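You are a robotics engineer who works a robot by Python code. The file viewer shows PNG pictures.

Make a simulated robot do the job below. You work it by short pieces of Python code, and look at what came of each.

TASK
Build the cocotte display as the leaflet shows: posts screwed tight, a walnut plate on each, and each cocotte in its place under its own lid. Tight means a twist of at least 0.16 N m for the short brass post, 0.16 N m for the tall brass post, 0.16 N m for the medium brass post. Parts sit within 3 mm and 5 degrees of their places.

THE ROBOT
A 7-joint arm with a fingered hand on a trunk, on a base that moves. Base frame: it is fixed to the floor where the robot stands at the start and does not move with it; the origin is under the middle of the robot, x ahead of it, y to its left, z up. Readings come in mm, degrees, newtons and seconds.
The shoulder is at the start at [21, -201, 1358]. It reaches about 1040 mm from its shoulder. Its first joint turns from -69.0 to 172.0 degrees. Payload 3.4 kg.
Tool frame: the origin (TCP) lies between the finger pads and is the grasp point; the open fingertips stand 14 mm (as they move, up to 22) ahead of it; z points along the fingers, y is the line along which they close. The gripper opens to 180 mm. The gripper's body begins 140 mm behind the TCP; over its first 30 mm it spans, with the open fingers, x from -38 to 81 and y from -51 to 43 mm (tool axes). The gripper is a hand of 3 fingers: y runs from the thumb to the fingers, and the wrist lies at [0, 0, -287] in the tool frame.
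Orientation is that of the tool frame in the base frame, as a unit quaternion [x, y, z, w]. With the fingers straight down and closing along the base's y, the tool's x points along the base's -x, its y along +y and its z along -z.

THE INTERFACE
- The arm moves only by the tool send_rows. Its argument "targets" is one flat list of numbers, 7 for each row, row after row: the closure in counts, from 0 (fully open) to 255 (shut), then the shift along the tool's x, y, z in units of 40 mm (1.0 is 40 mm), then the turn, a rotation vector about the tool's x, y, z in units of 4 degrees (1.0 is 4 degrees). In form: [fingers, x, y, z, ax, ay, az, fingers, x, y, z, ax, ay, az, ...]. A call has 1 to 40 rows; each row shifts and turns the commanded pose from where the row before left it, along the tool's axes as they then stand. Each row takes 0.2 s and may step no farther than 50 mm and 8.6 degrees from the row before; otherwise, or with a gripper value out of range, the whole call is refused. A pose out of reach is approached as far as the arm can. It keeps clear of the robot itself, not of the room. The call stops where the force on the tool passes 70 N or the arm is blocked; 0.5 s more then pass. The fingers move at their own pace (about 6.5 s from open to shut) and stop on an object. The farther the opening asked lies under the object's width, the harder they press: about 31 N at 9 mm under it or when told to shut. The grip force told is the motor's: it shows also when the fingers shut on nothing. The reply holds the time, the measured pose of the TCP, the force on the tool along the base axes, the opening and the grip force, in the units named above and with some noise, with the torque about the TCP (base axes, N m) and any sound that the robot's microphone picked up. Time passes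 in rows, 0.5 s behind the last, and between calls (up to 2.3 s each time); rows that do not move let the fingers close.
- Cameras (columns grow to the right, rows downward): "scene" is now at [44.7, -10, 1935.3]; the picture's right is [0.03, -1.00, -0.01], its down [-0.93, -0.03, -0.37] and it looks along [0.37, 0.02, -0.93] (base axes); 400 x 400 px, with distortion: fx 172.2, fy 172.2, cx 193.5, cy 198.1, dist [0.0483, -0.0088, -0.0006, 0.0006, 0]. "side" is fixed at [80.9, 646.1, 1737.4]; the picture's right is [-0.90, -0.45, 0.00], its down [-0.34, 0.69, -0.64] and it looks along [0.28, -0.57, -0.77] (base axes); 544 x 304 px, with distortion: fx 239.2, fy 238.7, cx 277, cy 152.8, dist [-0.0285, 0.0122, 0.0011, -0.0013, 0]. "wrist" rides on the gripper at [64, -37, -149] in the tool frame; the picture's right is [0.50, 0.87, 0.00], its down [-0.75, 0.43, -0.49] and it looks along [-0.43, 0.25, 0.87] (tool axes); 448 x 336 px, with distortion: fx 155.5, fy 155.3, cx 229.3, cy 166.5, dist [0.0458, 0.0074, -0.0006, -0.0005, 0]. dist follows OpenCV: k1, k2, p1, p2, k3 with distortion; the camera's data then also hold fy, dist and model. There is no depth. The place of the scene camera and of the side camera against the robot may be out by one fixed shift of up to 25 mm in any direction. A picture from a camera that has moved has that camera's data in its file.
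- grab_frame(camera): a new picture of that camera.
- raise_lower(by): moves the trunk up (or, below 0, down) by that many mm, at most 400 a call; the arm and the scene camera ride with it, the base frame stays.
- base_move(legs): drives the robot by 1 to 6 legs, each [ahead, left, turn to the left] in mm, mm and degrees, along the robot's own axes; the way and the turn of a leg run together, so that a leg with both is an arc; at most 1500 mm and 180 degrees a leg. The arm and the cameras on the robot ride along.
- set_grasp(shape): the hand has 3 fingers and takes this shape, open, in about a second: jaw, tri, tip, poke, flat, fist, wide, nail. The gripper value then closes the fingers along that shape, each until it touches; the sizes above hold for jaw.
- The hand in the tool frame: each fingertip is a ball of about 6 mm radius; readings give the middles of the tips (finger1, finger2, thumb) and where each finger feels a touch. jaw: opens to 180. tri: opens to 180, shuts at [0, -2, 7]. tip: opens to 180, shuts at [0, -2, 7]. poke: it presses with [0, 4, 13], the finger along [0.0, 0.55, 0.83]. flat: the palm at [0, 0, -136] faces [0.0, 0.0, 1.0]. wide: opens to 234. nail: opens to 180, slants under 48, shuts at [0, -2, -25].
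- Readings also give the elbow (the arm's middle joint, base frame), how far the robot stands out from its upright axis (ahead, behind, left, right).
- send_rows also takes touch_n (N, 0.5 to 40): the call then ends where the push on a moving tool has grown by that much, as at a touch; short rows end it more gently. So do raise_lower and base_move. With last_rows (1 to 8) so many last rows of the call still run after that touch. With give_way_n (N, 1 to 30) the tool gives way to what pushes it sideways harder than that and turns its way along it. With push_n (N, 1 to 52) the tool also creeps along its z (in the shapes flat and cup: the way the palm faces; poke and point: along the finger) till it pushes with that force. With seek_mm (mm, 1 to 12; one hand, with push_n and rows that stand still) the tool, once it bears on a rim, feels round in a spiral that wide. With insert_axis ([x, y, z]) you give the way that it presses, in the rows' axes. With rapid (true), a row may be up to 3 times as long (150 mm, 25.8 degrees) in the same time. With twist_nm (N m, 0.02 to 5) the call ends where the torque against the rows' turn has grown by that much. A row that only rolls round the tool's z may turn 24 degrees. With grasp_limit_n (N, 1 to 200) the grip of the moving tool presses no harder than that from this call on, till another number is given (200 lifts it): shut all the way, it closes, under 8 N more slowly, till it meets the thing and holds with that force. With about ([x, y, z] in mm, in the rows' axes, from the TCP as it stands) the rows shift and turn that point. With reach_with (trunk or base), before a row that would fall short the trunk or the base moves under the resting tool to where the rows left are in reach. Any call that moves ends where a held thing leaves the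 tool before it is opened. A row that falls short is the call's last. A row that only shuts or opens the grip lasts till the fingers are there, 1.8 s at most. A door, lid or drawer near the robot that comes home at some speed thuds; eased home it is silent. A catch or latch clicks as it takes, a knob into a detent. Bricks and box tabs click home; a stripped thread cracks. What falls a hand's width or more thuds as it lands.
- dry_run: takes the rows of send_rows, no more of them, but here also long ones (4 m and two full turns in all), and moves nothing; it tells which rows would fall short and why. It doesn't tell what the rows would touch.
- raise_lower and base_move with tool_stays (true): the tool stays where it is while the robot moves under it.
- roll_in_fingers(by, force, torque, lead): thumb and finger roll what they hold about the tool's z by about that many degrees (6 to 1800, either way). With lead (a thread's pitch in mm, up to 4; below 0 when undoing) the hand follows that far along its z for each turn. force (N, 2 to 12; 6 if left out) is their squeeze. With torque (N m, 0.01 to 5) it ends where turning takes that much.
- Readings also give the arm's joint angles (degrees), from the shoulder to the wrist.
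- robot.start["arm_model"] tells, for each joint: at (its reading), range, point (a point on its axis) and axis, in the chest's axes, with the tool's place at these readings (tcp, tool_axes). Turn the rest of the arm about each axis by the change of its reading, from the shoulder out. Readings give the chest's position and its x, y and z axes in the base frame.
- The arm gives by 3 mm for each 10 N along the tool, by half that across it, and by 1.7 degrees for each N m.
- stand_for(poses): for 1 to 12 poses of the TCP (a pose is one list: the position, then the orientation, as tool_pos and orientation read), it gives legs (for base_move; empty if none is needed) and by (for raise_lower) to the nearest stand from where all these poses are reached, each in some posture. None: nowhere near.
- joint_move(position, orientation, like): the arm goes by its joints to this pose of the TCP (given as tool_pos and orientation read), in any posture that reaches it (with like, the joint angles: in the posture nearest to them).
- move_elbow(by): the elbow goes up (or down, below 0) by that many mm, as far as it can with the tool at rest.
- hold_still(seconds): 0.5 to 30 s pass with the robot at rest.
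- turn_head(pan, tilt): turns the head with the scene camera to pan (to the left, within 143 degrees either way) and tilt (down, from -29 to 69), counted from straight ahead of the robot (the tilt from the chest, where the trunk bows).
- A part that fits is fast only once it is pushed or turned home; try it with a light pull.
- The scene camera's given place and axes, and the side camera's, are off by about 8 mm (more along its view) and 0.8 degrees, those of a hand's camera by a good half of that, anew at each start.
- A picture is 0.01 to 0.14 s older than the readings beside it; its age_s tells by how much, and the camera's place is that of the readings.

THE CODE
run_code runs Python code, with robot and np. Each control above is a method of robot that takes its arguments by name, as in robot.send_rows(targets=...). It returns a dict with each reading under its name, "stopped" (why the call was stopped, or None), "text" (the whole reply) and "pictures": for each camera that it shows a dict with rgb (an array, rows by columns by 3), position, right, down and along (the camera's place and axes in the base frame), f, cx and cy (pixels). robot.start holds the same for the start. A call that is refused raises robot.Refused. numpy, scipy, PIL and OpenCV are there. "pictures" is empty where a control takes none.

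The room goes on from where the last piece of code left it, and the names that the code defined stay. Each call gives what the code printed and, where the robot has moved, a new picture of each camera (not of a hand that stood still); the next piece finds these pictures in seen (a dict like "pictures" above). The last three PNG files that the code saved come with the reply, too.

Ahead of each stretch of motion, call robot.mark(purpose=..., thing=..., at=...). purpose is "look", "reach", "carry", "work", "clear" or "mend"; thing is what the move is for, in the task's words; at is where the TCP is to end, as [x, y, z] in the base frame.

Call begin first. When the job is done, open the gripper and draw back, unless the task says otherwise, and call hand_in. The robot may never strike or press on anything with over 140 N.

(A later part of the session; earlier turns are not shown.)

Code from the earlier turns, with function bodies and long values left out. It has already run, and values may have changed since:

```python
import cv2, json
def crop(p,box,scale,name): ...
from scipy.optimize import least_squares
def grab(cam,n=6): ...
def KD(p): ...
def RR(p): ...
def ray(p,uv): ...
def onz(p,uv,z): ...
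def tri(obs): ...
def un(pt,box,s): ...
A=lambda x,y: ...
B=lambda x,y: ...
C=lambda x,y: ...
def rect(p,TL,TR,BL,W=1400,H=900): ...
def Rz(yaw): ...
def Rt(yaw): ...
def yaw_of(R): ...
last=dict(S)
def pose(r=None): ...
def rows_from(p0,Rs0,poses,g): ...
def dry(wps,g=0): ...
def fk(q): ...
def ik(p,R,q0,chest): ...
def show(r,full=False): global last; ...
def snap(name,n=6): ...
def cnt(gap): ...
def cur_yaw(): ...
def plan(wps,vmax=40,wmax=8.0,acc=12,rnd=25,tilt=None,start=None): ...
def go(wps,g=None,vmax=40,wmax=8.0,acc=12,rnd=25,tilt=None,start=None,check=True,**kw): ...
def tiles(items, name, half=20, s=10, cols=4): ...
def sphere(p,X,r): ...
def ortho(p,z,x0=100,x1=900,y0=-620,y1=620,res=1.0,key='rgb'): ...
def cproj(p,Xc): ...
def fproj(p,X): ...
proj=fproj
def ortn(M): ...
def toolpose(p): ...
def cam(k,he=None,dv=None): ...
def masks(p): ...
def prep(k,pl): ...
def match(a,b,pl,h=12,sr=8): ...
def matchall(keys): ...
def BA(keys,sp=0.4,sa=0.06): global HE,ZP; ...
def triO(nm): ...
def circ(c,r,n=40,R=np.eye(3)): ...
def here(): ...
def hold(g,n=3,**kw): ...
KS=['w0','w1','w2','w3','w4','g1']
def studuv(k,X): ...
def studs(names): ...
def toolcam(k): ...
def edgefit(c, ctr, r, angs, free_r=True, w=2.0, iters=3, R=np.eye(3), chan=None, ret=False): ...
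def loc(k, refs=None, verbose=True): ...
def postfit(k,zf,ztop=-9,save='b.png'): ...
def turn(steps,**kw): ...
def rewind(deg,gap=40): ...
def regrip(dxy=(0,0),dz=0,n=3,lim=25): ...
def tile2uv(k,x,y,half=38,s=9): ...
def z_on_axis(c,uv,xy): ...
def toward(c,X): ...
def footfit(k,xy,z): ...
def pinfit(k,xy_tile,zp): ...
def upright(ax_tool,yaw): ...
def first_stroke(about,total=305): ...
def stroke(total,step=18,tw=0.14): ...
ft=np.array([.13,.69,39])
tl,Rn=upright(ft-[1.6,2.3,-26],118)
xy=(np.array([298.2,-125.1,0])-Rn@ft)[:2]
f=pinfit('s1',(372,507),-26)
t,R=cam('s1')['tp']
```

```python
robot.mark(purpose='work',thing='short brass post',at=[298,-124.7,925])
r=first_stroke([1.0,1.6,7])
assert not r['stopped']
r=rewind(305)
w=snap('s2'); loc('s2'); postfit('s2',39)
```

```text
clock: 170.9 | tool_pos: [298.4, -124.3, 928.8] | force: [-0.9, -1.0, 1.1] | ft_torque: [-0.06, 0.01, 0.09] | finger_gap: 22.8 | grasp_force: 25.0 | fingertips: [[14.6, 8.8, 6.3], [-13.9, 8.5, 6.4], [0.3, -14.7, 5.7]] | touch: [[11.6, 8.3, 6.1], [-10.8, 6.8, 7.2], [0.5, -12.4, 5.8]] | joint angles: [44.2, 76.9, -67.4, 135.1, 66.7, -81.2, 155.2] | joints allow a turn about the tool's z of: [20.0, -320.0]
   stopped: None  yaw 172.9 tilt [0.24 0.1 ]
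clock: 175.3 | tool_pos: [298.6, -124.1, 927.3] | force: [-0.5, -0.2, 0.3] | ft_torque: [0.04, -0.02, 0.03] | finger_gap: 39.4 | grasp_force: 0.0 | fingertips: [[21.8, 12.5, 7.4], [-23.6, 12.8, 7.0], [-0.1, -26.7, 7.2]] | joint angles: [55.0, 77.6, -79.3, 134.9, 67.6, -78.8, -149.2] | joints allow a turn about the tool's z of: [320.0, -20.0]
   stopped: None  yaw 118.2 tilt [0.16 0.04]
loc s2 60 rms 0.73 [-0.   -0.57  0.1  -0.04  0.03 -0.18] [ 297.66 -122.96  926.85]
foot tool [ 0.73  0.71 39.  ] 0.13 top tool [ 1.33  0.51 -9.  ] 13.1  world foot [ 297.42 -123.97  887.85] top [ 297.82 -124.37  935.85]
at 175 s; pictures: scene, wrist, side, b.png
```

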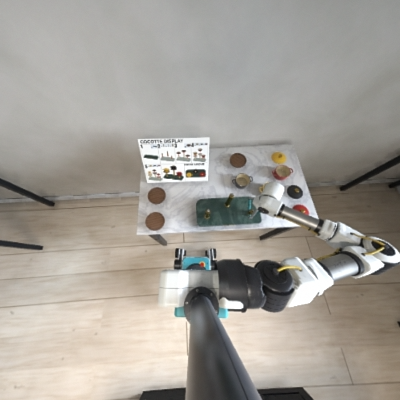

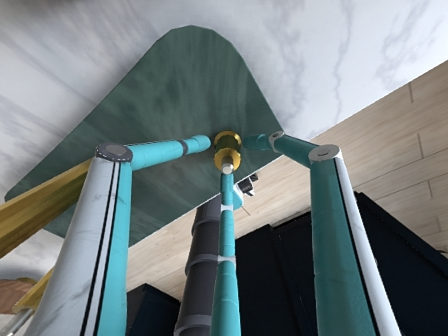

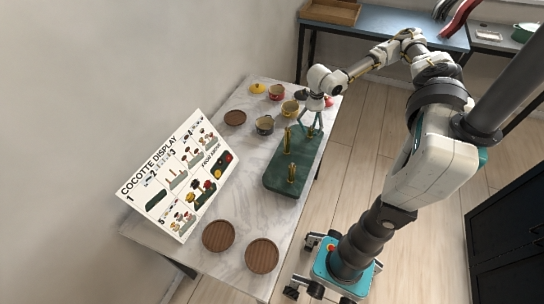

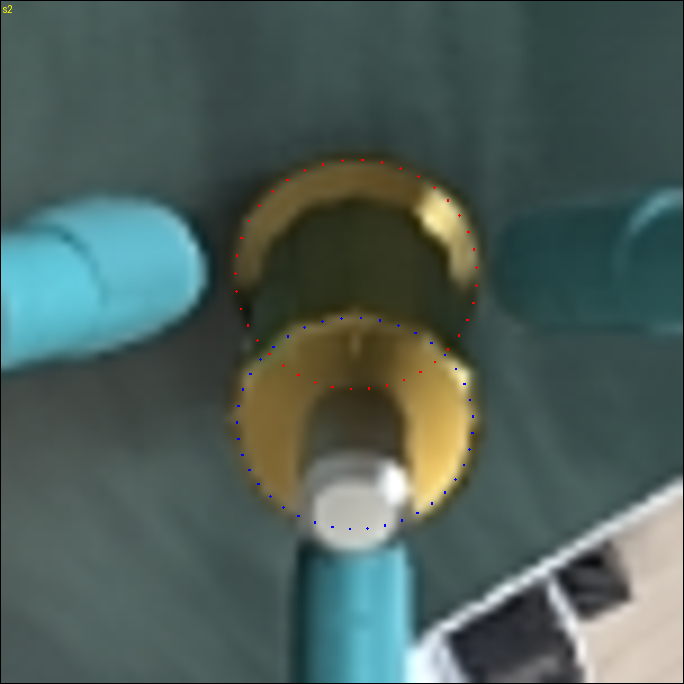

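```python
tot=305; ok=True
for i in range(3):
    r=regrip((0,-1.2) if i==0 else (0,0),0.7,n=3)
    r=stroke(305,18 if i<2 else 14)
    if r['stopped'] or np.hypot(*r['force'][:2])>9: ok=False; break
    tot+=305
    if i==2: snap('s3')
    r=rewind(305)
    if r['stopped']: ok=False; break
print(tot)
if ok:
    r=regrip((0,0),0.7,n=3)
    r=turn([8]+[14]*11+[10,8]+[5]*22,push_n=2.5,twist_nm=0.14)
```

```text
clock: 176.4 | tool_pos: [298.7, -124.6, 928.7] | force: [1.5, 1.4, 0.4] | mean force: [0.43, 0.2, -0.02] | ft_torque: [-0.04, 0.01, 0.03] | finger_gap: 23.2 | grasp_force: 17.3 | fingertips: [[15.3, 8.8, 6.7], [-15.2, 8.2, 7.3], [-0.3, -16.7, 7.3]] | touch: [[11.8, 7.0, 7.0], [-10.0, 6.6, 7.1], [-0.1, -12.9, 7.0]] | joint angles: [55.1, 77.7, -79.2, 134.9, 67.7, -78.8, -149.3] | joints allow a turn about the tool's z of: [320.0, -20.0]
   stopped: None  yaw 118.2 tilt [0.16 0.04]
clock: 180.8 | tool_pos: [299.1, -124.0, 926.3] | force: [-1.4, 0.8, 0.9] | ft_torque: [-0.08, 0.03, 0.03] | finger_gap: 24.1 | grasp_force: 24.6 | fingertips: [[15.3, 8.8, 6.7], [-13.5, 8.8, 5.6], [-0.3, -15.6, 5.8]] | touch: [[11.6, 7.2, 7.2], [-10.4, 7.1, 6.0], [0.1, -12.5, 6.0]] | joint angles: [36.1, 75.5, -58.6, 134.6, 65.9, -83.4, 154.0] | joints allow a turn about the tool's z of: [20.0, -320.0]
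   stopped: None  yaw 173.1 tilt [ 0.11 -0.01]
clock: 185.2 | tool_pos: [298.2, -122.6, 926.1] | force: [-0.1, -0.1, -0.3] | ft_torque: [0.02, 0.02, 0.01] | finger_gap: 40.9 | grasp_force: 0.1 | fingertips: [[23.4, 12.5, 7.4], [-21.7, 11.6, 6.8], [-0.7, -25.8, 7.2]] | joint angles: [48.1, 77.1, -72.0, 134.6, 66.8, -80.1, -149.9] | joints allow a turn about the tool's z of: [320.0, -20.0]
   stopped: None  yaw 118.2 tilt [ 0.1  -0.06]
clock: 187.1 | tool_pos: [298.3, -122.7, 926.3] | force: [1.2, 0.9, 0.1] | mean force: [0.73, 1.2, 0.08] | ft_torque: [-0.01, 0.05, 0.01] | finger_gap: 24.7 | grasp_force: 17.7 | fingertips: [[15.0, 8.6, 7.1], [-13.3, 8.4, 6.6], [0.1, -15.8, 6.4]] | touch: [[11.9, 8.5, 6.3], [-11.6, 6.5, 6.7], [0.5, -13.0, 6.2]] | joint angles: [48.1, 77.1, -72.0, 134.6, 66.9, -80.1, -149.8] | joints allow a turn about the tool's z of: [320.0, -20.0]
   stopped: None  yaw 118.2 tilt [0.06 0.1 ]
clock: 191.5 | tool_pos: [298.9, -123.0, 923.6] | force: [-2.4, 0.2, 1.8] | ft_torque: [-0.02, -0.01, 0.07] | finger_gap: 24.9 | grasp_force: 24.7 | fingertips: [[15.0, 8.5, 5.8], [-13.5, 8.3, 5.8], [0.1, -15.8, 6.4]] | touch: [[12.0, 8.3, 5.6], [-11.3, 7.3, 6.7], [0.1, -12.7, 6.2]] | joint angles: [29.0, 73.9, -50.8, 134.2, 65.2, -85.4, 152.9] | joints allow a turn about the tool's z of: [20.0, -320.0]
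   stopped: None  yaw 173.1 tilt [0.13 0.22]
clock: 196.0 | tool_pos: [298.7, -125.0, 924.0] | force: [-0.1, -0.1, -0.8] | ft_torque: [0.03, 0.0, 0.0] | finger_gap: 40.2 | grasp_force: 0.1 | fingertips: [[21.7, 13.2, 6.6], [-22.5, 13.1, 6.7], [-0.1, -26.3, 7.8]] | joint angles: [41.3, 76.4, -64.9, 134.4, 66.2, -81.2, -150.8] | joints allow a turn about the tool's z of: [320.0, -20.0]
   stopped: None  yaw 118.2 tilt [0.08 0.35]
clock: 197.7 | tool_pos: [298.5, -124.8, 924.0] | force: [0.6, 1.7, 0.8] | mean force: [0.58, 1.44, -0.19] | ft_torque: [-0.02, -0.02, -0.01] | finger_gap: 23.0 | grasp_force: 17.0 | fingertips: [[14.7, 9.8, 7.2], [-13.7, 7.4, 7.3], [-0.2, -16.8, 5.7]] | touch: [[11.9, 6.5, 7.4], [-10.8, 7.2, 6.8], [0.3, -12.9, 6.1]] | joint angles: [41.2, 76.5, -64.9, 134.4, 66.2, -81.1, -150.7] | joints allow a turn about the tool's z of: [320.0, -20.0]
   stopped: None  yaw 118.2 tilt [0.18 0.29]
clock: 202.9 | tool_pos: [299.0, -123.3, 922.0] | force: [-0.2, 2.8, 0.8] | ft_torque: [-0.03, -0.01, 0.06] | finger_gap: 23.0 | grasp_force: 25.2 | fingertips: [[14.8, 11.0, 7.0], [-13.4, 8.5, 7.2], [-0.1, -14.4, 5.8]] | touch: [[12.9, 8.7, 7.3], [-11.1, 7.6, 7.0], [0.2, -12.5, 5.6]] | joint angles: [21.5, 71.5, -42.3, 134.0, 63.9, -88.2, 151.4] | joints allow a turn about the tool's z of: [20.0, -320.0]
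   stopped: None  yaw 173.2 tilt [0.02 0.34]
clock: 207.2 | tool_pos: [298.4, -122.6, 920.9] | force: [0.1, 0.4, -1.6] | ft_torque: [0.0, 0.0, 0.0] | finger_gap: 38.8 | grasp_force: 0.1 | fingertips: [[21.7, 13.7, 6.5], [-21.5, 13.1, 7.3], [-0.4, -25.8, 7.6]] | joint angles: [38.5, 76.0, -62.3, 134.3, 65.5, -81.6, -150.9] | joints allow a turn about the tool's z of: [340.0, -20.0]
   stopped: None  yaw 118.2 tilt [0.27 0.24]
1220
clock: 209.0 | tool_pos: [298.8, -122.1, 920.8] | force: [1.3, 1.5, -0.3] | mean force: [1.36, 1.54, -0.08] | ft_torque: [-0.02, 0.04, 0.02] | finger_gap: 23.4 | grasp_force: 25.1 | fingertips: [[15.1, 9.1, 7.2], [-14.2, 8.0, 6.7], [-0.2, -15.8, 6.3]] | touch: [[12.6, 7.0, 6.9], [-11.0, 6.6, 7.9], [1.2, -13.6, 6.0]] | joint angles: [38.4, 76.0, -62.3, 134.4, 65.3, -81.5, -150.8] | joints allow a turn about the tool's z of: [340.0, -20.0]
   stopped: None  yaw 118.2 tilt [0.37 0.18]
clock: 214.1 | tool_pos: [298.4, -125.3, 919.3] | force: [0.3, -0.9, 1.2] | ft_torque: [0.02, -0.02, 0.19] | finger_gap: 23.6 | grasp_force: 25.1 | fingertips: [[15.4, 6.6, 7.3], [-13.1, 10.3, 6.2], [-0.2, -15.8, 6.3]] | touch: [[13.8, 5.5, 7.7], [-10.3, 8.5, 5.2], [0.8, -12.2, 6.4]] | joint angles: [24.9, 72.8, -46.8, 133.9, 64.2, -86.5, 61.3] | joints allow a turn about the tool's z of: [120.0, -230.0] | stopped in row 22: the torque grew by the amount asked; the commanded pose is now the measured one
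   stopped: stopped in row 22: the torque grew by the amount asked; the commanded pose is now the measured one  yaw -96.0 tilt [0.09 0.24]
at 214 s; pictures: scene, wrist, side
```

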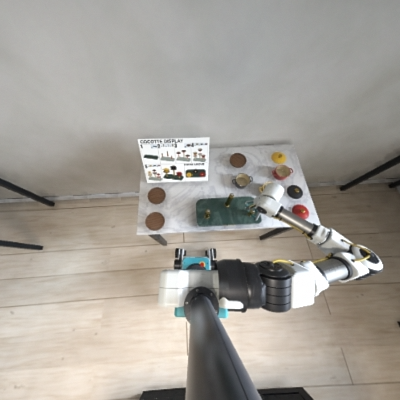

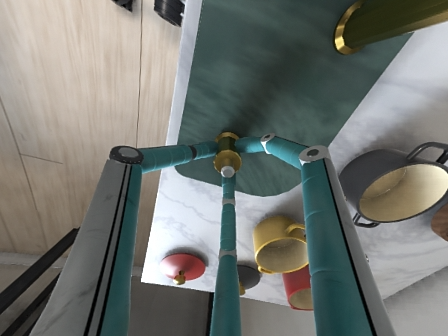

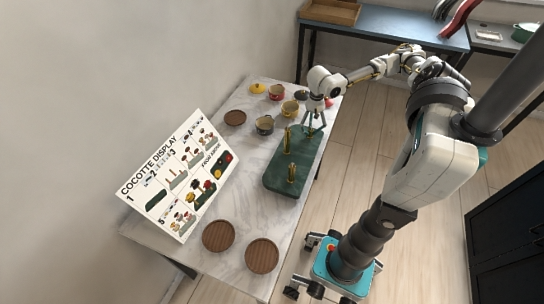

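```python
r=turn([1.5,1.5],twist_nm=0.14)
snap('s4'); loc('s4'); loc('s3'); loc('u4')
it=[]
for k,X in [('h1',(238,468,875)),('t1',(238,468,875)),('u1',(238,468,875)),('g3',(238,468,875)),('w6',(238,468,875)),('w8',(408,476,875))]:
    c=dict(cam(k)); c['rgb']=(255*(c['f32']/255)**.6).astype(np.uint8); it.append((c,proj(c,X)[0],[],k))
bk=tiles(it,'a.png',half=50,s=5,cols=3)
```

```text
clock: 215.0 | tool_pos: [298.5, -125.2, 919.6] | force: [0.3, 0.3, 0.1] | ft_torque: [-0.01, -0.01, 0.24] | finger_gap: 23.6 | grasp_force: 24.9 | fingertips: [[15.4, 6.6, 7.3], [-13.1, 10.3, 6.2], [-0.2, -15.8, 6.3]] | touch: [[12.5, 6.8, 6.5], [-10.3, 8.0, 5.3], [-0.5, -13.2, 5.6]] | joint angles: [24.9, 72.6, -46.6, 133.9, 64.1, -86.9, 64.0] | joints allow a turn about the tool's z of: [120.0, -230.0]
   stopped: None  yaw -98.8 tilt [-0.07  0.09]
loc s4 51 rms 0.70 [-1.01  1.   -1.51 -0.07  0.01  0.25] [ 297.43 -125.61  918.95]
loc s3 56 rms 0.72 [ 0.43  1.18  0.01  0.02 -0.03  0.27] [ 297.19 -123.27  920.76]
loc u4 125 rms 0.40 [-1.15  0.64 -0.61 -0.    0.04  0.05] [ 356.49   14.87 1016.85]
at 215 s; pictures: scene, wrist, side, a.png
```

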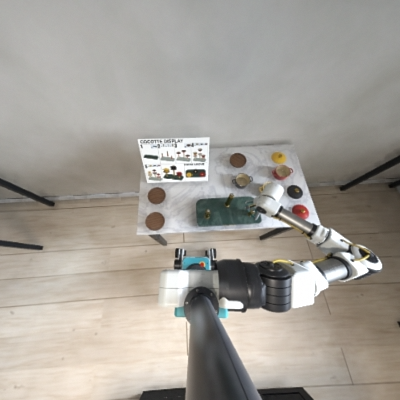

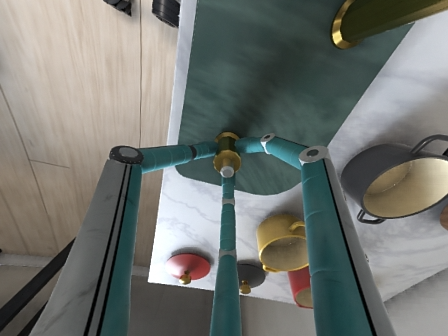

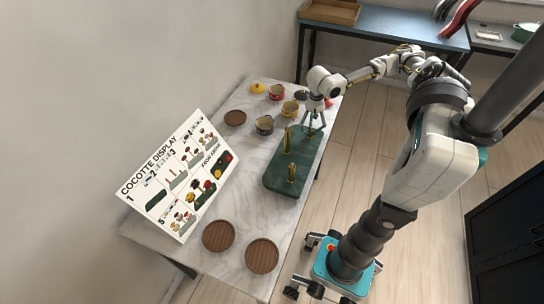

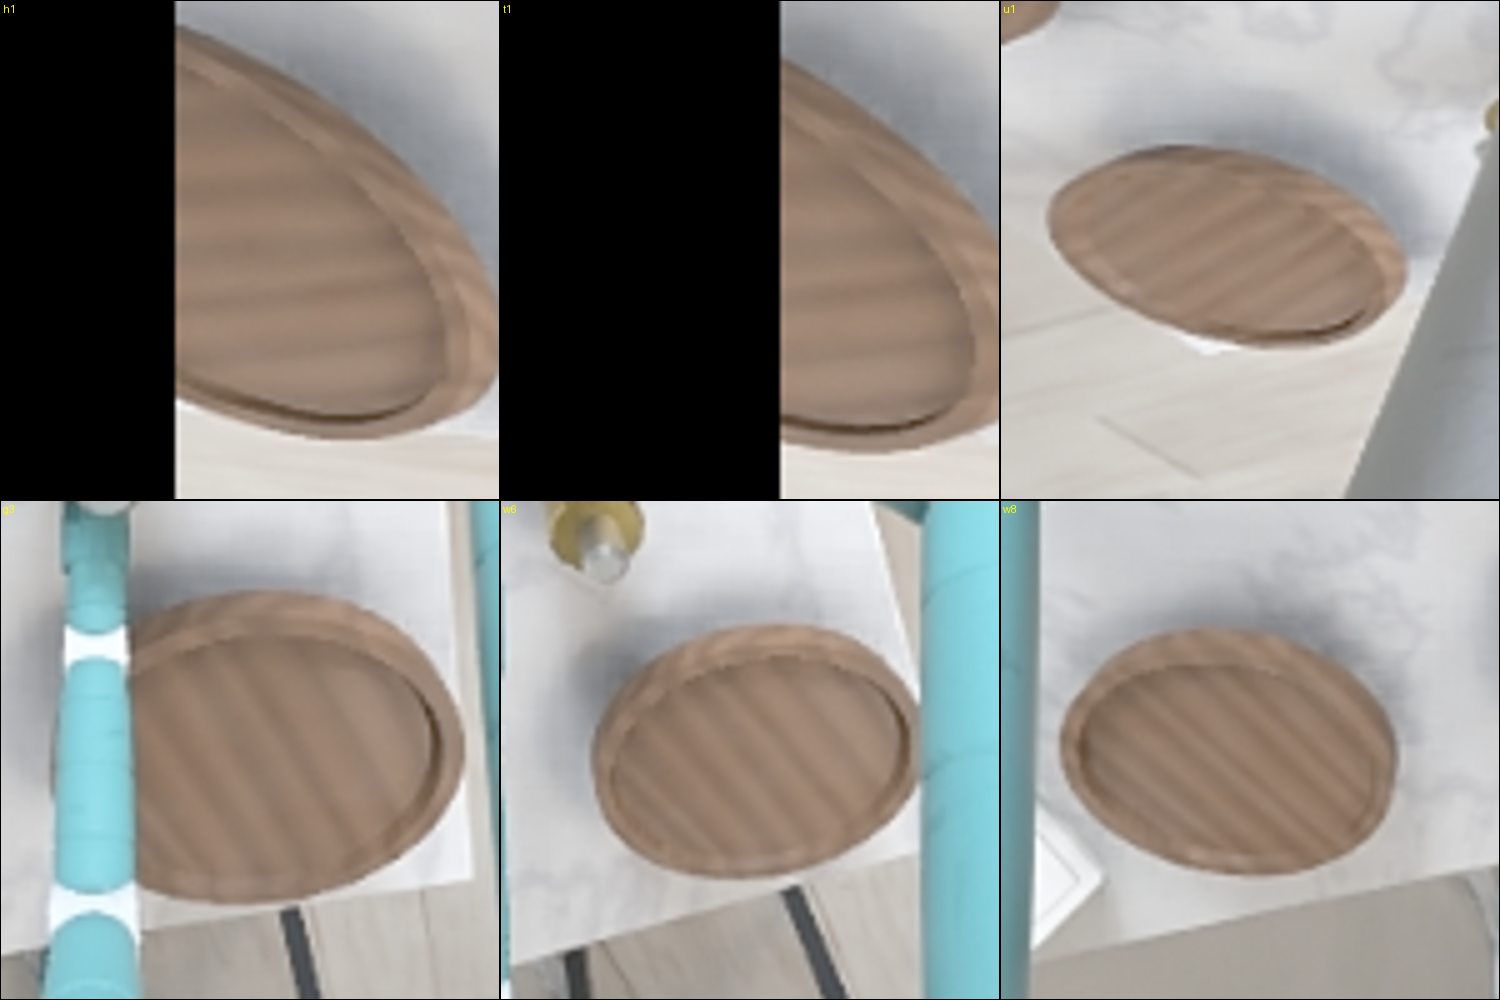

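```python
from scipy.spatial import ConvexHull
def blob_edge(c,X,score,bad=None,up=4,half=75):
    u=proj(c,X)[0]; im=cv2.resize(c['f32'].astype(np.float32),None,fx=up,fy=up,interpolation=cv2.INTER_CUBIC)
    m=score(im).astype(np.uint8); m=cv2.morphologyEx(m,cv2.MORPH_CLOSE,np.ones((5,5))); m=cv2.morphologyEx(m,cv2.MORPH_OPEN,cv2.getStructuringElement(2,(15,15)))
    n,lab=cv2.connectedComponents(m); x,y=np.clip(((u+.5)*up).astype(int),0,[m.shape[1]-1,m.shape[0]-1]); l=lab[y,x]
    if l==0: return np.zeros((0,2))
    ct=max(cv2.findContours((lab==l).astype(np.uint8),0,1)[0],key=len)[::5,0]
    hsv=cv2.cvtColor(c['rgb'],cv2.COLOR_RGB2HSV); f=((hsv[...,0]>=86)&(hsv[...,0]<=100)&(hsv[...,1]>70)).astype(np.uint8)
    if c['rgb'].shape[1]==448: cv2.fillPoly(f,[np.array([(45,336),(88,145),(125,145),(125,336)]),np.array([(318,336),(310,145),(345,145),(385,336)])],1)
    f[:2]=1;f[-2:]=1;f[:,:2]=1;f[:,-2:]=1; f=cv2.dilate(f,np.ones((7,7)))
    ct=ct[f[ct[:,1]//up,ct[:,0]//up]==0]; return (ct+.5)/up-.5
def sdist(pts,poly):
    E=ConvexHull(poly).equations; return (pts@E[:,:2].T+E[:,2]).max(1)
brown=lambda im:((im[...,0]-im[...,2])/(im[...,0]+8)>0.21)&(im[...,0]<165)&(im[...,1]<im[...,0]*.86)
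PL={'pl1':np.array([238,468.]),'pl2':np.array([408,476.]),'pl3':np.array([705,-82.])}
PV={'pl1':['h1','u1','g3','w6','w8','w5'],'pl2':['w6','w8','g3'],'pl3':['w0','w2','t7']}
E_=[(i,k,blob_edge(cam(k),[*PL[nm],878],brown)) for i,nm in enumerate(PL) for k in PV[nm]]; E_=[e for e in E_ if len(e[2])>10]
cs={k:cam(k) for _,k,_ in E_}
def plate_poly(c,xy,s): return proj(c,np.r_[circ([*xy,s[0]],s[1],72),circ([*xy,s[2]],s[3],72)])
f=lambda x:np.r_[np.concatenate([sdist(e,plate_poly(cs[k],x[2*i:2*i+2],x[6:])) for i,k,e in E_]),(x[7]-x[9])*.3]
s=least_squares(f,np.r_[np.concatenate(list(PL.values())),883,58,871,58],loss='cauchy',f_scale=.5); print(s.x,np.median(abs(s.fun)))
for i,nm in enumerate(PL): PL[nm]=s.x[2*i:2*i+2]
PS=s.x[6:]
tiles([(cs[k],proj(cs[k],[*s.x[2*i:2*i+2],878])[0],[plate_poly(cs[k],s.x[2*i:2*i+2],PS),e],k) for i,k,e in E_],'a.png',half=48,s=4,cols=4)
```

```text
[239.42 467.35 413.13 476.01 697.8  -79.31 883.89  58.6  872.88  57.81] 0.17847543947830502
at 215 s; pictures: a.png
```

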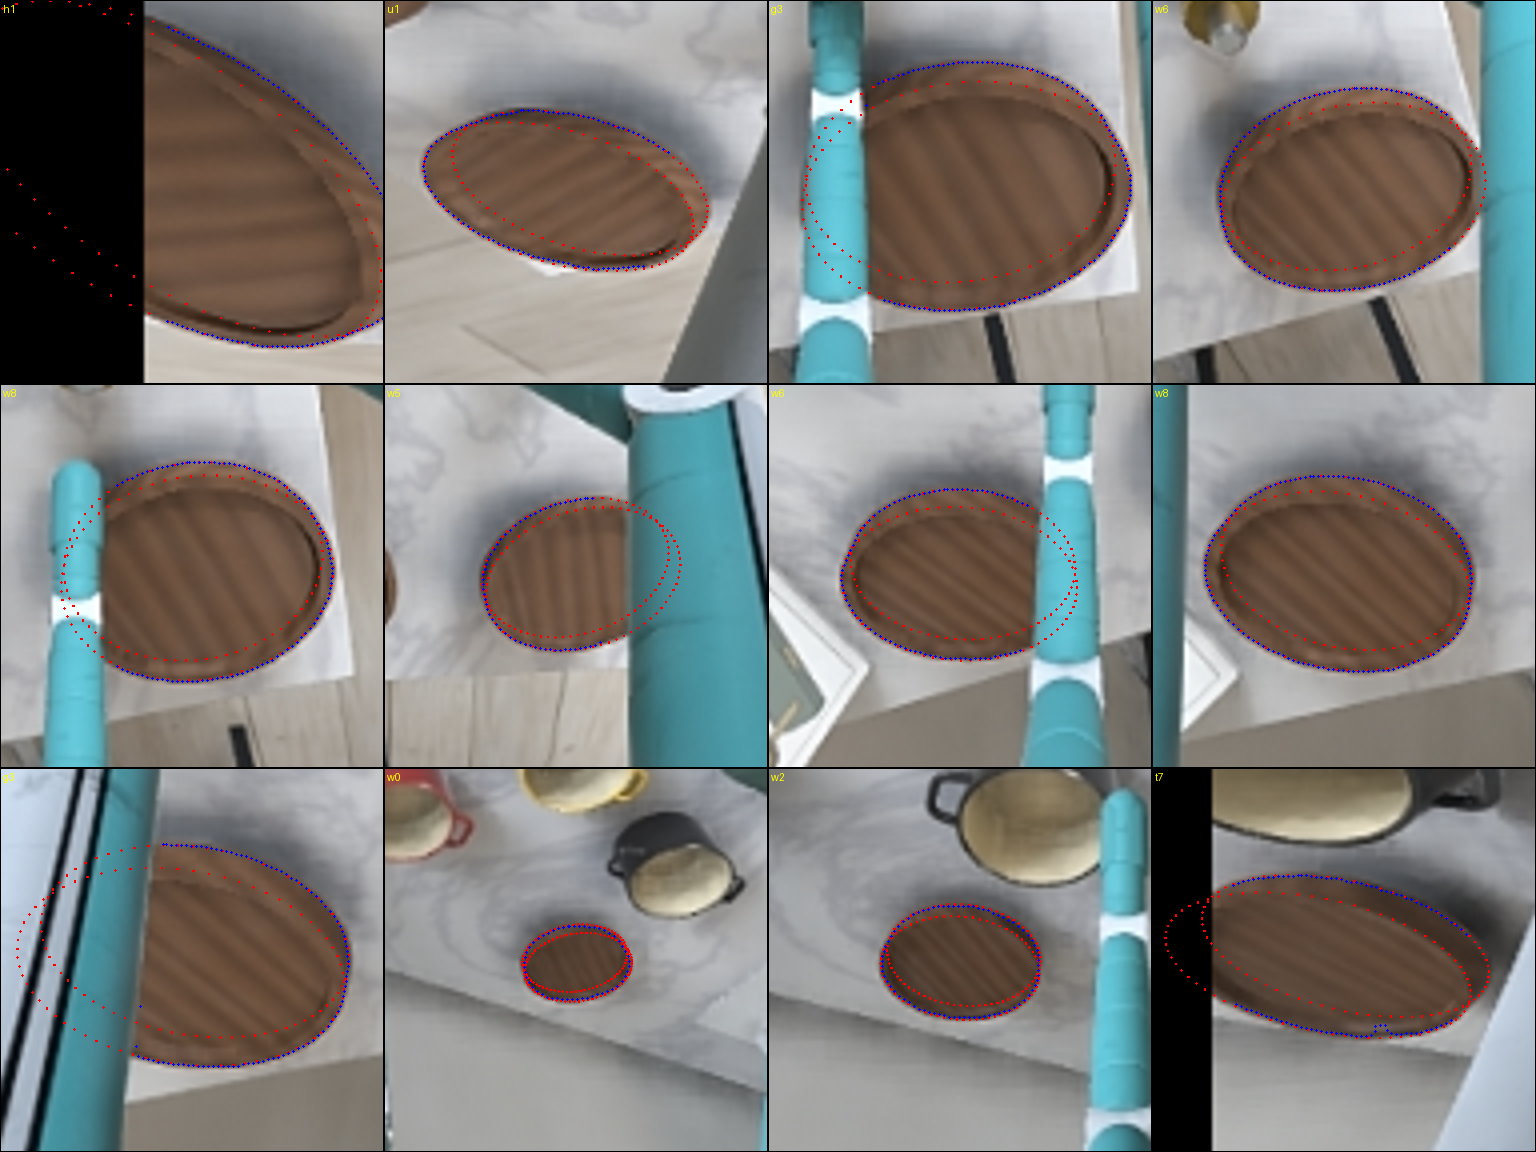

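```python
print(last['elbow'])
robot.mark(purpose='clear',thing='short brass post',at=[298,-125,985])
r=hold(cnt(52),1)
robot.mark(purpose='reach',thing='walnut plate',at=[239.4,467.4,884.5])
t,R=here()
r=go([(t[0],t[1],985,-94),(308,-112,1065,-80),(345,-30,1105,-62),(345,110,1095,-38)],g=cnt(100),vmax=38,acc=11,rnd=30,start=(t,R))
print(last['elbow'])
w=snap('p0'); loc('p0'); crop(w,(0,0,448,336),3,'a.png')
```

```text
[16.5, -354.8, 1242.1]
clock: 216.6 | tool_pos: [298.0, -125.0, 919.4] | force: [0.6, 0.2, -0.5] | mean force: [0.02, -0.13, -0.65] | ft_torque: [0.0, 0.03, 0.0] | finger_gap: 50.8 | grasp_force: 0.1 | fingertips: [[28.5, 15.8, 8.2], [-27.9, 16.5, 6.4], [0.4, -31.8, 7.7]] | joint angles: [24.9, 72.5, -46.6, 133.9, 64.1, -87.0, 64.5] | joints allow a turn about the tool's z of: [120.0, -230.0]
   stopped: None  yaw -99.3 tilt [-0.25 -0.06]
rows 14 aim [ 345.  110. 1095.]
clock: 219.8 | tool_pos: [345.2, 108.1, 1095.8] | force: [-0.4, 0.8, -0.6] | ft_torque: [-0.02, -0.01, -0.03] | finger_gap: 100.8 | grasp_force: 0.1 | fingertips: [[47.2, 27.9, 8.0], [-48.9, 28.7, 7.2], [0.5, -57.3, 7.7]] | joint angles: [81.1, 43.0, -75.6, 133.2, 90.6, -100.8, 37.4] | joints allow a turn about the tool's z of: [130.0, -200.0]
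   stopped: None  yaw -37.9 tilt [ 0.18 -0.18]
[238.2, -235.8, 1319.6]
loc p0 168 rms 0.40 [ 0.29  0.22  0.21 -0.04 -0.06  0.05] [ 343.18  109.29 1096.11]
at 220 s; pictures: scene, wrist, side, a.png
```

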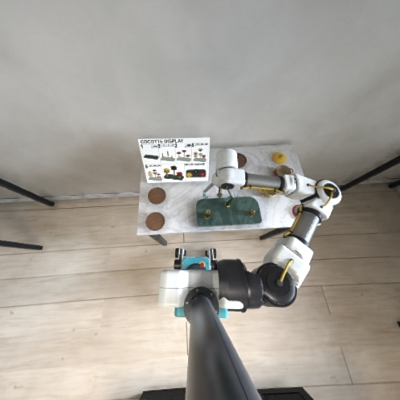

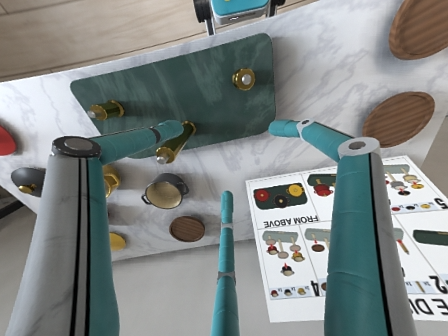

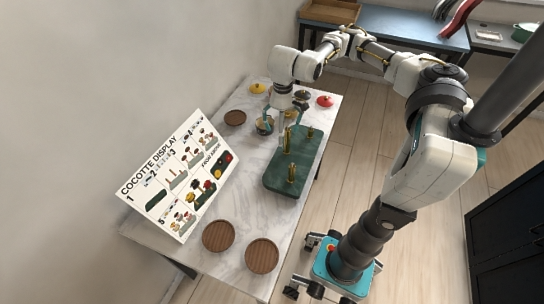

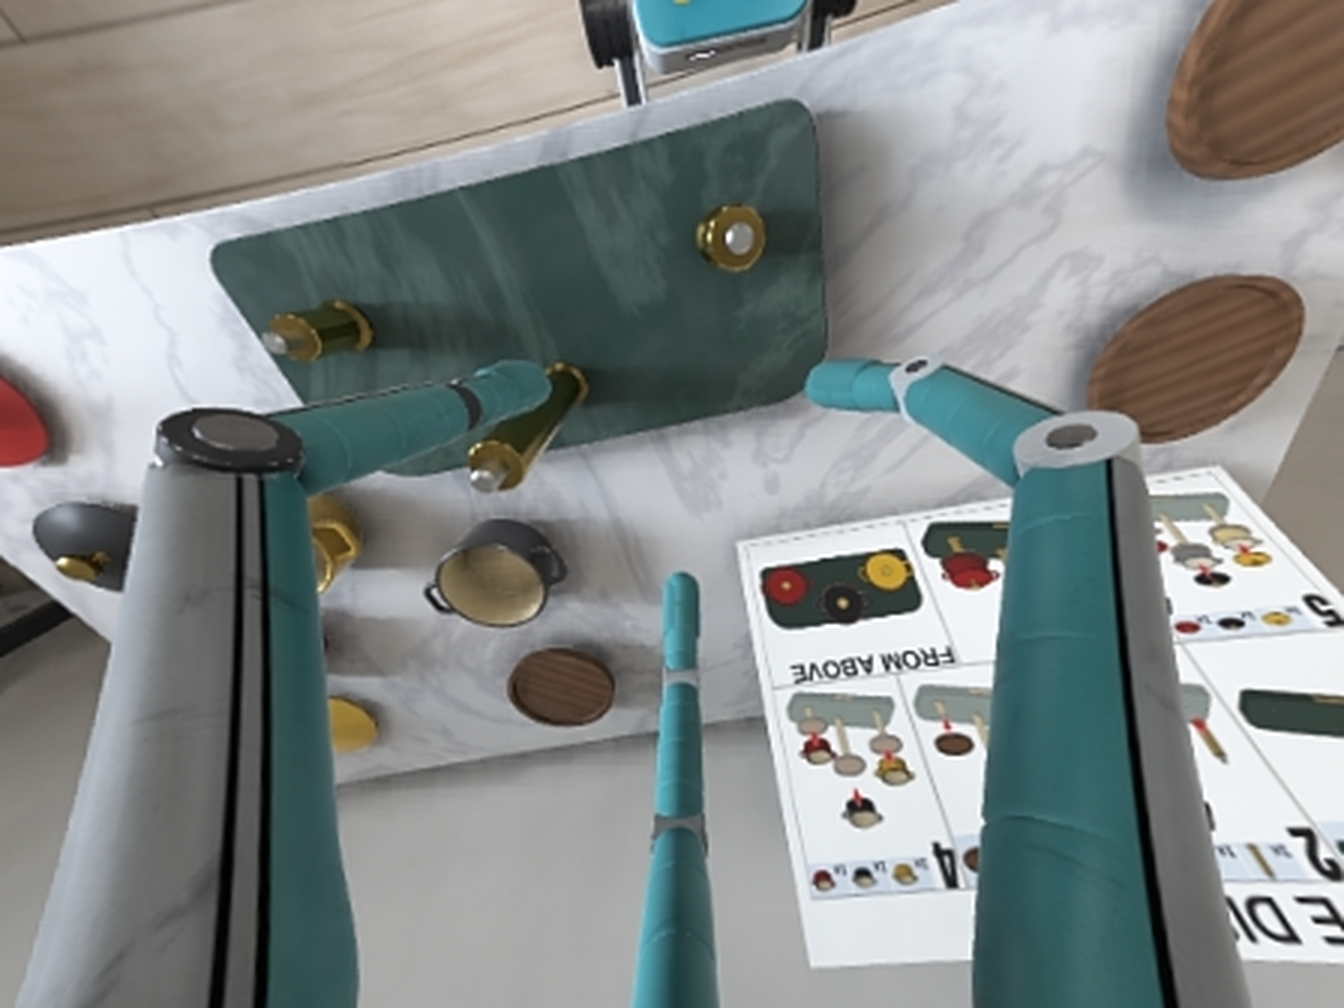

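```python
c=cam('p0')
for nm,uv,z in[('L',(739,237),1000),('M',(484,478),1050),('R',(275,342),950)]:
    X=onz(c,un(uv,(0,0),3),z)[0]; f=edgefit(c,X,6,np.arange(0,360,10),w=1.2); print(nm,X,f[:3])
r=go([(310,260,1075,-25),(245,450,985,-12),(239.4,467.4,922,-10)],g=cnt(142),vmax=38,acc=11,rnd=35,start=c['tp'])
print(last['elbow'])
REF=KS+['w5','w6','w8','p0']
def platefit(c,xy,zt,up=1,save='b.png',half=70):
    sp=[zt,PS[1],zt-up*11,PS[3]]; e=blob_edge(c,[*xy,zt],brown)
    s=least_squares(lambda x:sdist(e,plate_poly(c,x,sp)),xy,loss='cauchy',f_scale=.5)
    s3=least_squares(lambda x:sdist(e,plate_poly(c,x[:2],[x[2],PS[1],x[2]-up*11,PS[3]])),[*s.x,zt],loss='cauchy',f_scale=.5)
    print('plate',s.x,round(np.median(abs(s.fun)),2),'free z',s3.x,round(np.median(abs(s3.fun)),2),len(e))
    tiles([(c,proj(c,[*s.x,zt])[0],[plate_poly(c,s.x,sp),e],'')],save,half=half,s=5); return s.x,s3.x
w=snap('p1'); loc('p1',REF); xy,_=platefit(cam('p1'),PL['pl1'],883.9)
```

```text
L [ 276.24  145.11 1000.  ] (array([ 276.94,  145.45, 1000.  ]), np.float64(6.098390897315202), 0.060859904891427646)
M [ 355.61   16.5  1050.  ] (array([ 357.61,   15.96, 1050.  ]), np.float64(6.064017374036101), 0.10388186717509576)
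R [ 297.59 -123.29  950.  ] (array([ 298.47, -124.81,  950.  ]), np.float64(6.362392601079184), 0.19383938345206658)
rows 15 aim [239.4 467.4 922. ]
clock: 223.6 | tool_pos: [240.5, 467.5, 921.5] | force: [-0.7, -0.8, 0.2] | ft_torque: [-0.01, 0.01, -0.02] | finger_gap: 143.7 | grasp_force: 0.1 | fingertips: [[66.2, 38.6, 8.0], [-67.5, 38.6, 6.7], [0.6, -77.6, 7.6]] | joint angles: [70.0, -9.9, -98.9, 101.4, 69.1, -89.2, 33.2] | joints allow a turn about the tool's z of: [150.0, -210.0]
   stopped: None  yaw -10.0 tilt [ 0.34 -0.03]
[288.2, 102.7, 1227.0]
loc p1 101 rms 0.73 [-3.4   3.38 -0.84  0.05  0.13  0.04] [238.09 469.68 921.23]
plate [239.58 467.76] 0.1 free z [239.55 467.76 884.1 ] 0.1 209
at 224 s; pictures: scene, wrist, side, b.png
```

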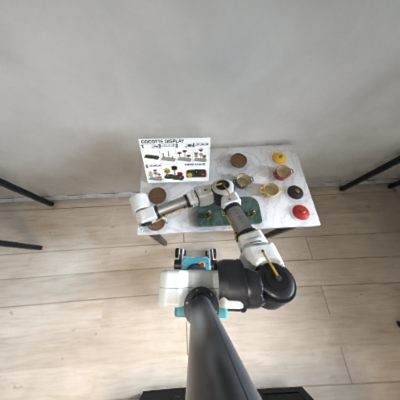

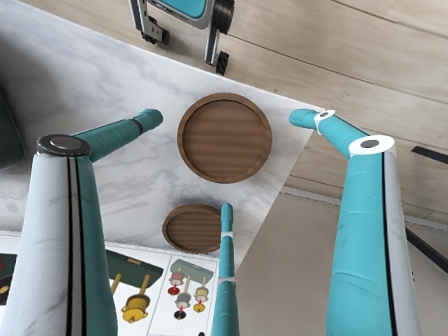

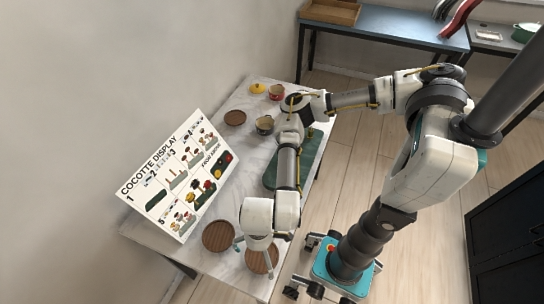

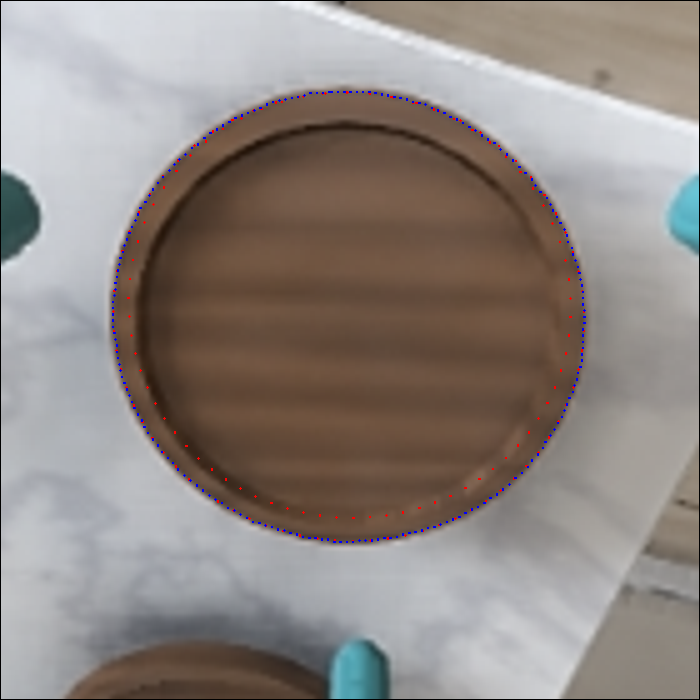

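```python
r=go([(*xy,885,-10)],g=cnt(130),vmax=15,acc=7,start=cam('p1')['tp'])
w=snap('p2'); loc('p2',REF+['p1']); platefit(toolcam('p2'),[0,0],1,up=-1,half=80)
```

```text
rows 5 aim [239.58 467.76 885.  ]
clock: 225.0 | tool_pos: [241.2, 464.7, 886.1] | force: [0.2, -0.6, 0.4] | ft_torque: [-0.01, -0.02, -0.04] | finger_gap: 128.3 | grasp_force: 0.0 | fingertips: [[61.9, 35.4, 7.6], [-61.2, 35.6, 7.2], [0.0, -70.7, 7.8]] | joint angles: [67.4, -9.7, -101.6, 98.5, 66.8, -86.4, 31.4] | joints allow a turn about the tool's z of: [170.0, -210.0]
   stopped: None  yaw -10.1 tilt [-0.35 -0.08]
loc p2 103 rms 0.68 [-2.86  2.41 -0.25 -0.01  0.03 -0.05] [239.71 467.16 885.41]
plate [0.11 0.47] 0.17 free z [0.16 0.45 0.71] 0.14 234
at 225 s; pictures: scene, wrist, side, b.png
```

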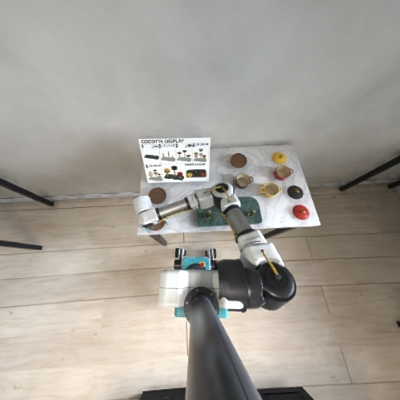

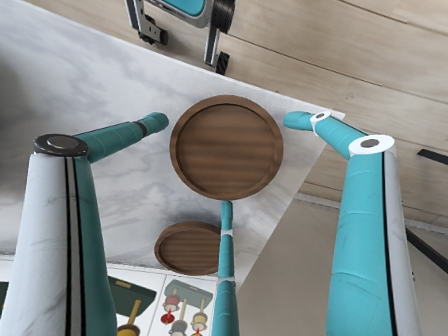

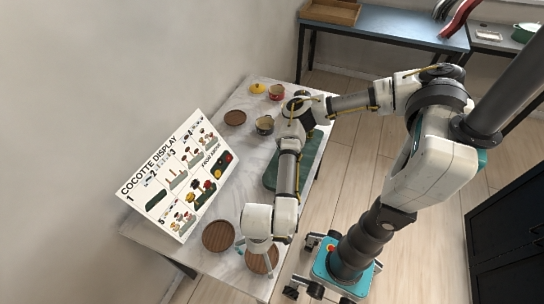

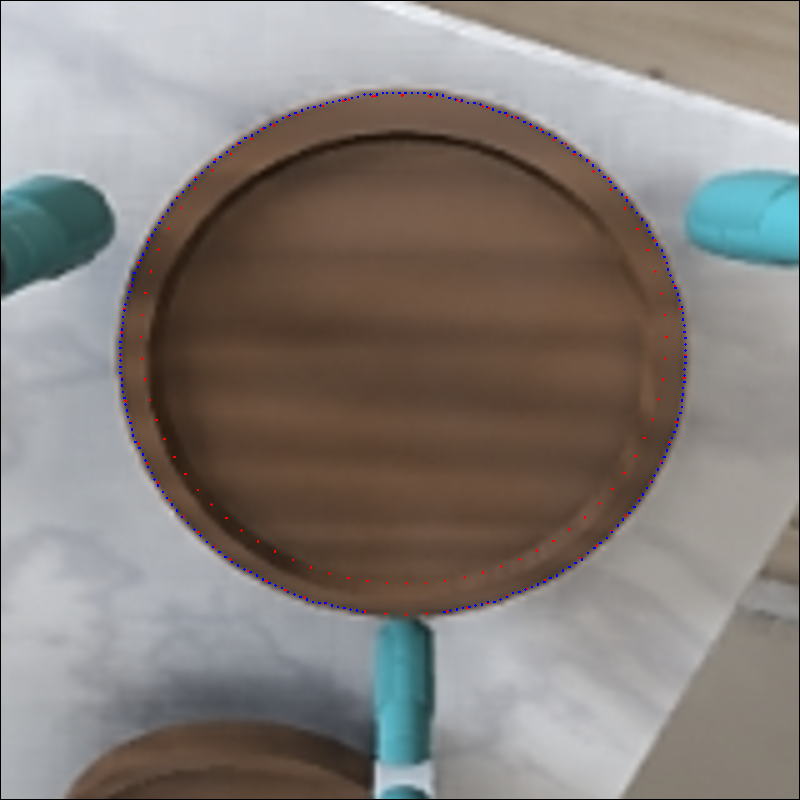

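```python
r=hold(cnt(100),4,grasp_limit_n=20)
w=snap('p3'); platefit(toolcam('p3'),[0,0],1,up=-1,half=80)
```

```text
clock: 226.6 | tool_pos: [241.2, 464.6, 886.0] | force: [0.3, -0.3, 0.8] | mean force: [0.21, -0.37, -0.2] | ft_torque: [0.0, -0.04, 0.0] | finger_gap: 108.6 | grasp_force: 20.3 | fingertips: [[53.2, 31.8, 7.1], [-53.5, 32.1, 7.6], [-0.4, -60.0, 7.1]] | touch: [[50.6, 31.0, 7.2], [-50.9, 30.9, 6.7], [-0.3, -56.9, 7.4]] | joint angles: [67.4, -9.6, -101.6, 98.5, 66.7, -86.4, 31.4] | joints allow a turn about the tool's z of: [170.0, -210.0]
   stopped: None  yaw -10.1 tilt [-0.35 -0.08]
plate [0.56 1.83] 0.27 free z [0.67 1.76 0.27] 0.12 207
at 227 s; pictures: scene, wrist, side, b.png
```

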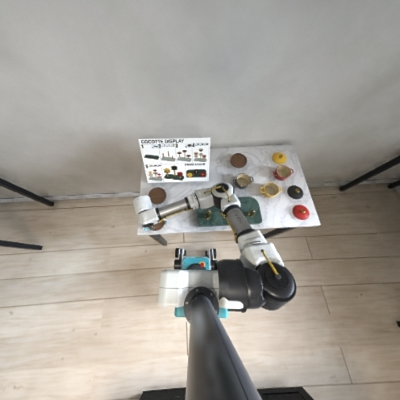

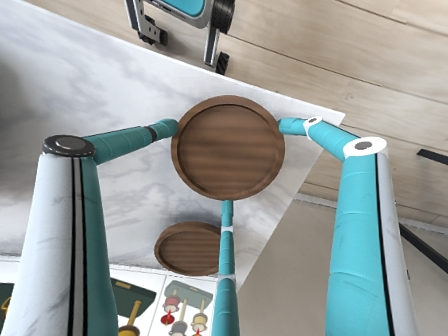

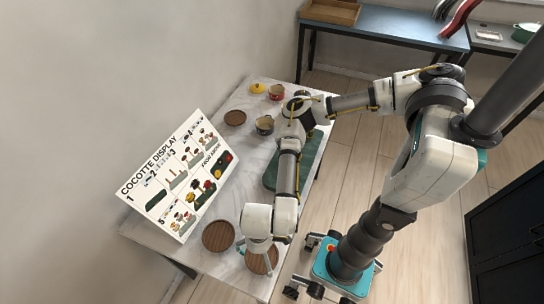

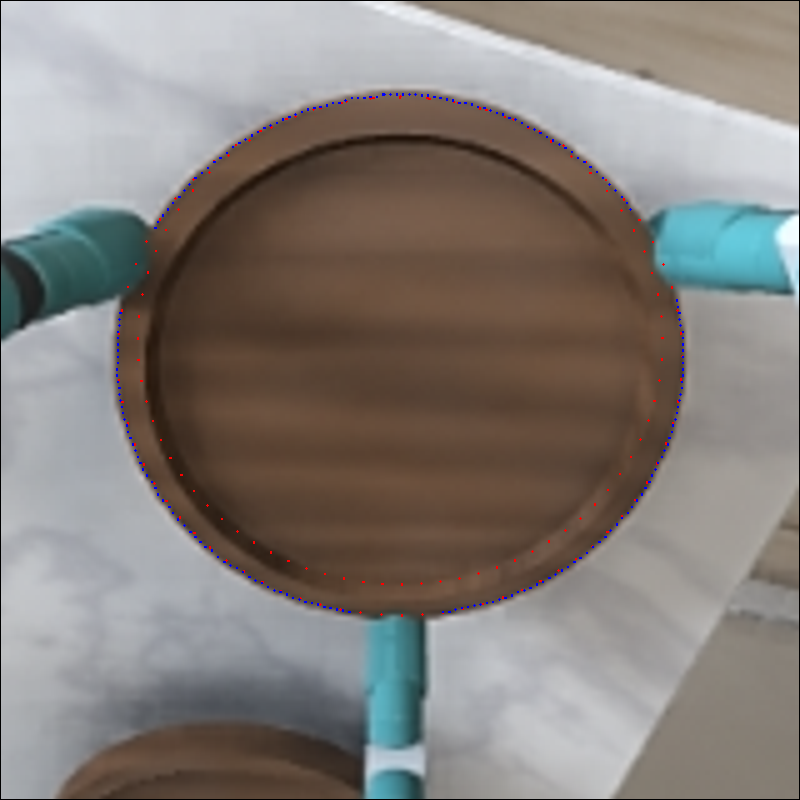

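```python
PIN={'L':np.array([276.5,145.3]),'M':np.array([357.2,15.6]),'R':np.array([298.0,-124.6])}
robot.mark(purpose='carry',thing='walnut plate',at=[276.5,145.3,1018])
t,R=cam('p2')['tp']; xy=PIN['L']-(Rt(-26)@[.6,1.8,0])[:2]
r=go([(t[0],t[1],935,-10),(258,340,1045,-17),(xy[0],xy[1]+30,1068,-25),(*xy,1048,-26)],vmax=32,acc=9,rnd=30,start=(t,R))
w=snap('p4'); t,R=loc('p4',REF); a,b=platefit(toolcam('p4'),[0,0],.4,up=-1,half=80); print(t+R@[*b[:2],35])
```

```text
rows 17 aim [ 276.25  143.42 1048.  ]
clock: 230.6 | tool_pos: [277.0, 139.6, 1048.6] | force: [-0.4, 0.4, -1.8] | ft_torque: [-0.03, 0.0, 0.0] | finger_gap: 108.3 | grasp_force: 19.9 | fingertips: [[52.5, 32.8, 7.5], [-53.5, 32.1, 7.6], [0.4, -59.1, 6.6]] | touch: [[50.7, 31.0, 7.1], [-51.3, 30.5, 7.1], [-1.0, -57.1, 6.8]] | joint angles: [76.1, 40.3, -81.1, 142.4, 83.1, -98.5, 36.7] | joints allow a turn about the tool's z of: [130.0, -210.0]
   stopped: None  yaw -25.8 tilt [0. 0.]
loc p4 231 rms 0.30 [-0.81  0.73  0.61  0.02 -0.01 -0.04] [ 276.22  141.53 1047.63]
plate [0.52 2.05] 0.17 free z [0.45 2.13 0.83] 0.13 198
[ 276.73  143.68 1012.63]
at 231 s; pictures: scene, wrist, side, b.png
```

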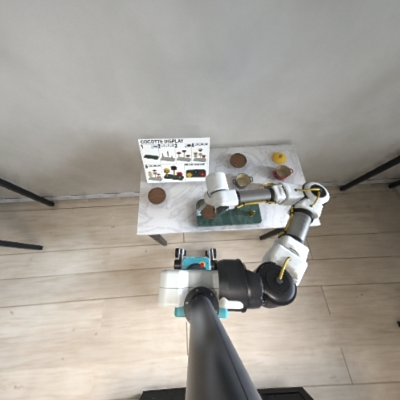

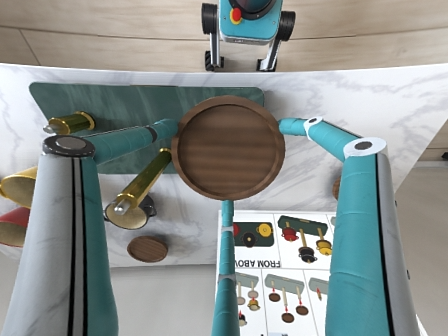

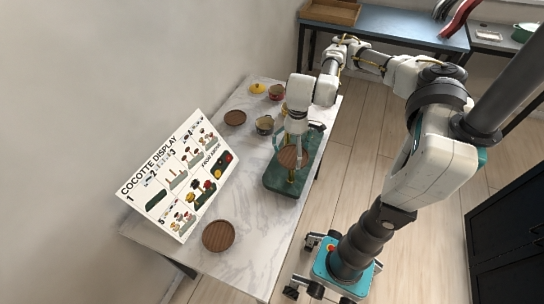

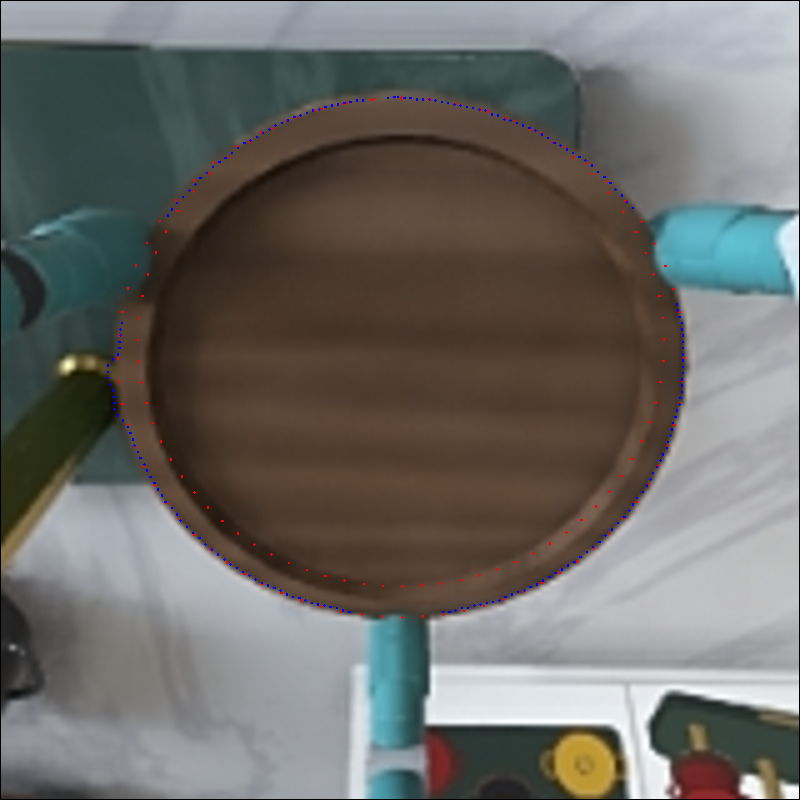

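```python
xy=PIN['L']-(Rt(-26)@[.5,2.05,0])[:2]
r=go([(*xy,1040,-26),(*xy,1013,-26)],vmax=2.5,acc=2,rnd=3,start=cam('p4')['tp'],touch_n=4)
w=snap('p5'); t,R=loc('p5',REF); a,b=platefit(toolcam('p5'),[0,0],.4,up=-1,half=80); print(t+R@[*b[:2],35],t+R@b)
```

```text
rows 15 aim [ 276.05  143.24 1013.  ]
clock: 234.1 | tool_pos: [277.8, 142.3, 1019.2] | force: [-0.9, 0.1, -1.2] | ft_torque: [0.01, 0.05, -0.04] | finger_gap: 107.8 | grasp_force: 20.0 | fingertips: [[53.9, 33.3, 7.0], [-53.5, 33.2, 7.3], [0.4, -59.1, 6.6]] | touch: [[51.2, 31.6, 7.6], [-50.5, 32.0, 6.8], [0.8, -56.0, 6.9]] | joint angles: [73.0, 40.2, -84.1, 141.7, 77.3, -97.2, 36.4] | joints allow a turn about the tool's z of: [140.0, -210.0] | stopped in row 15: the force on the tool changed by as much as was asked; the commanded pose now lies on the row's line, as far along as the tool got
   stopped: stopped in row 15: the force on the tool changed by as much as was asked; the commanded pose now lies on the row's line, as far along as the tool got  yaw -26.2 tilt [0.25 0.06]
loc p5 207 rms 0.40 [-1.55  0.53 -0.54  0.07  0.11  0.01] [ 276.85  143.34 1018.38]
plate [0.79 2.38] 0.16 free z [0.74 2.43 0.73] 0.14 200
[277.42 145.88 983.39] [ 277.26  145.85 1017.65]
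at 234 s; pictures: scene, wrist, side, b.png
```

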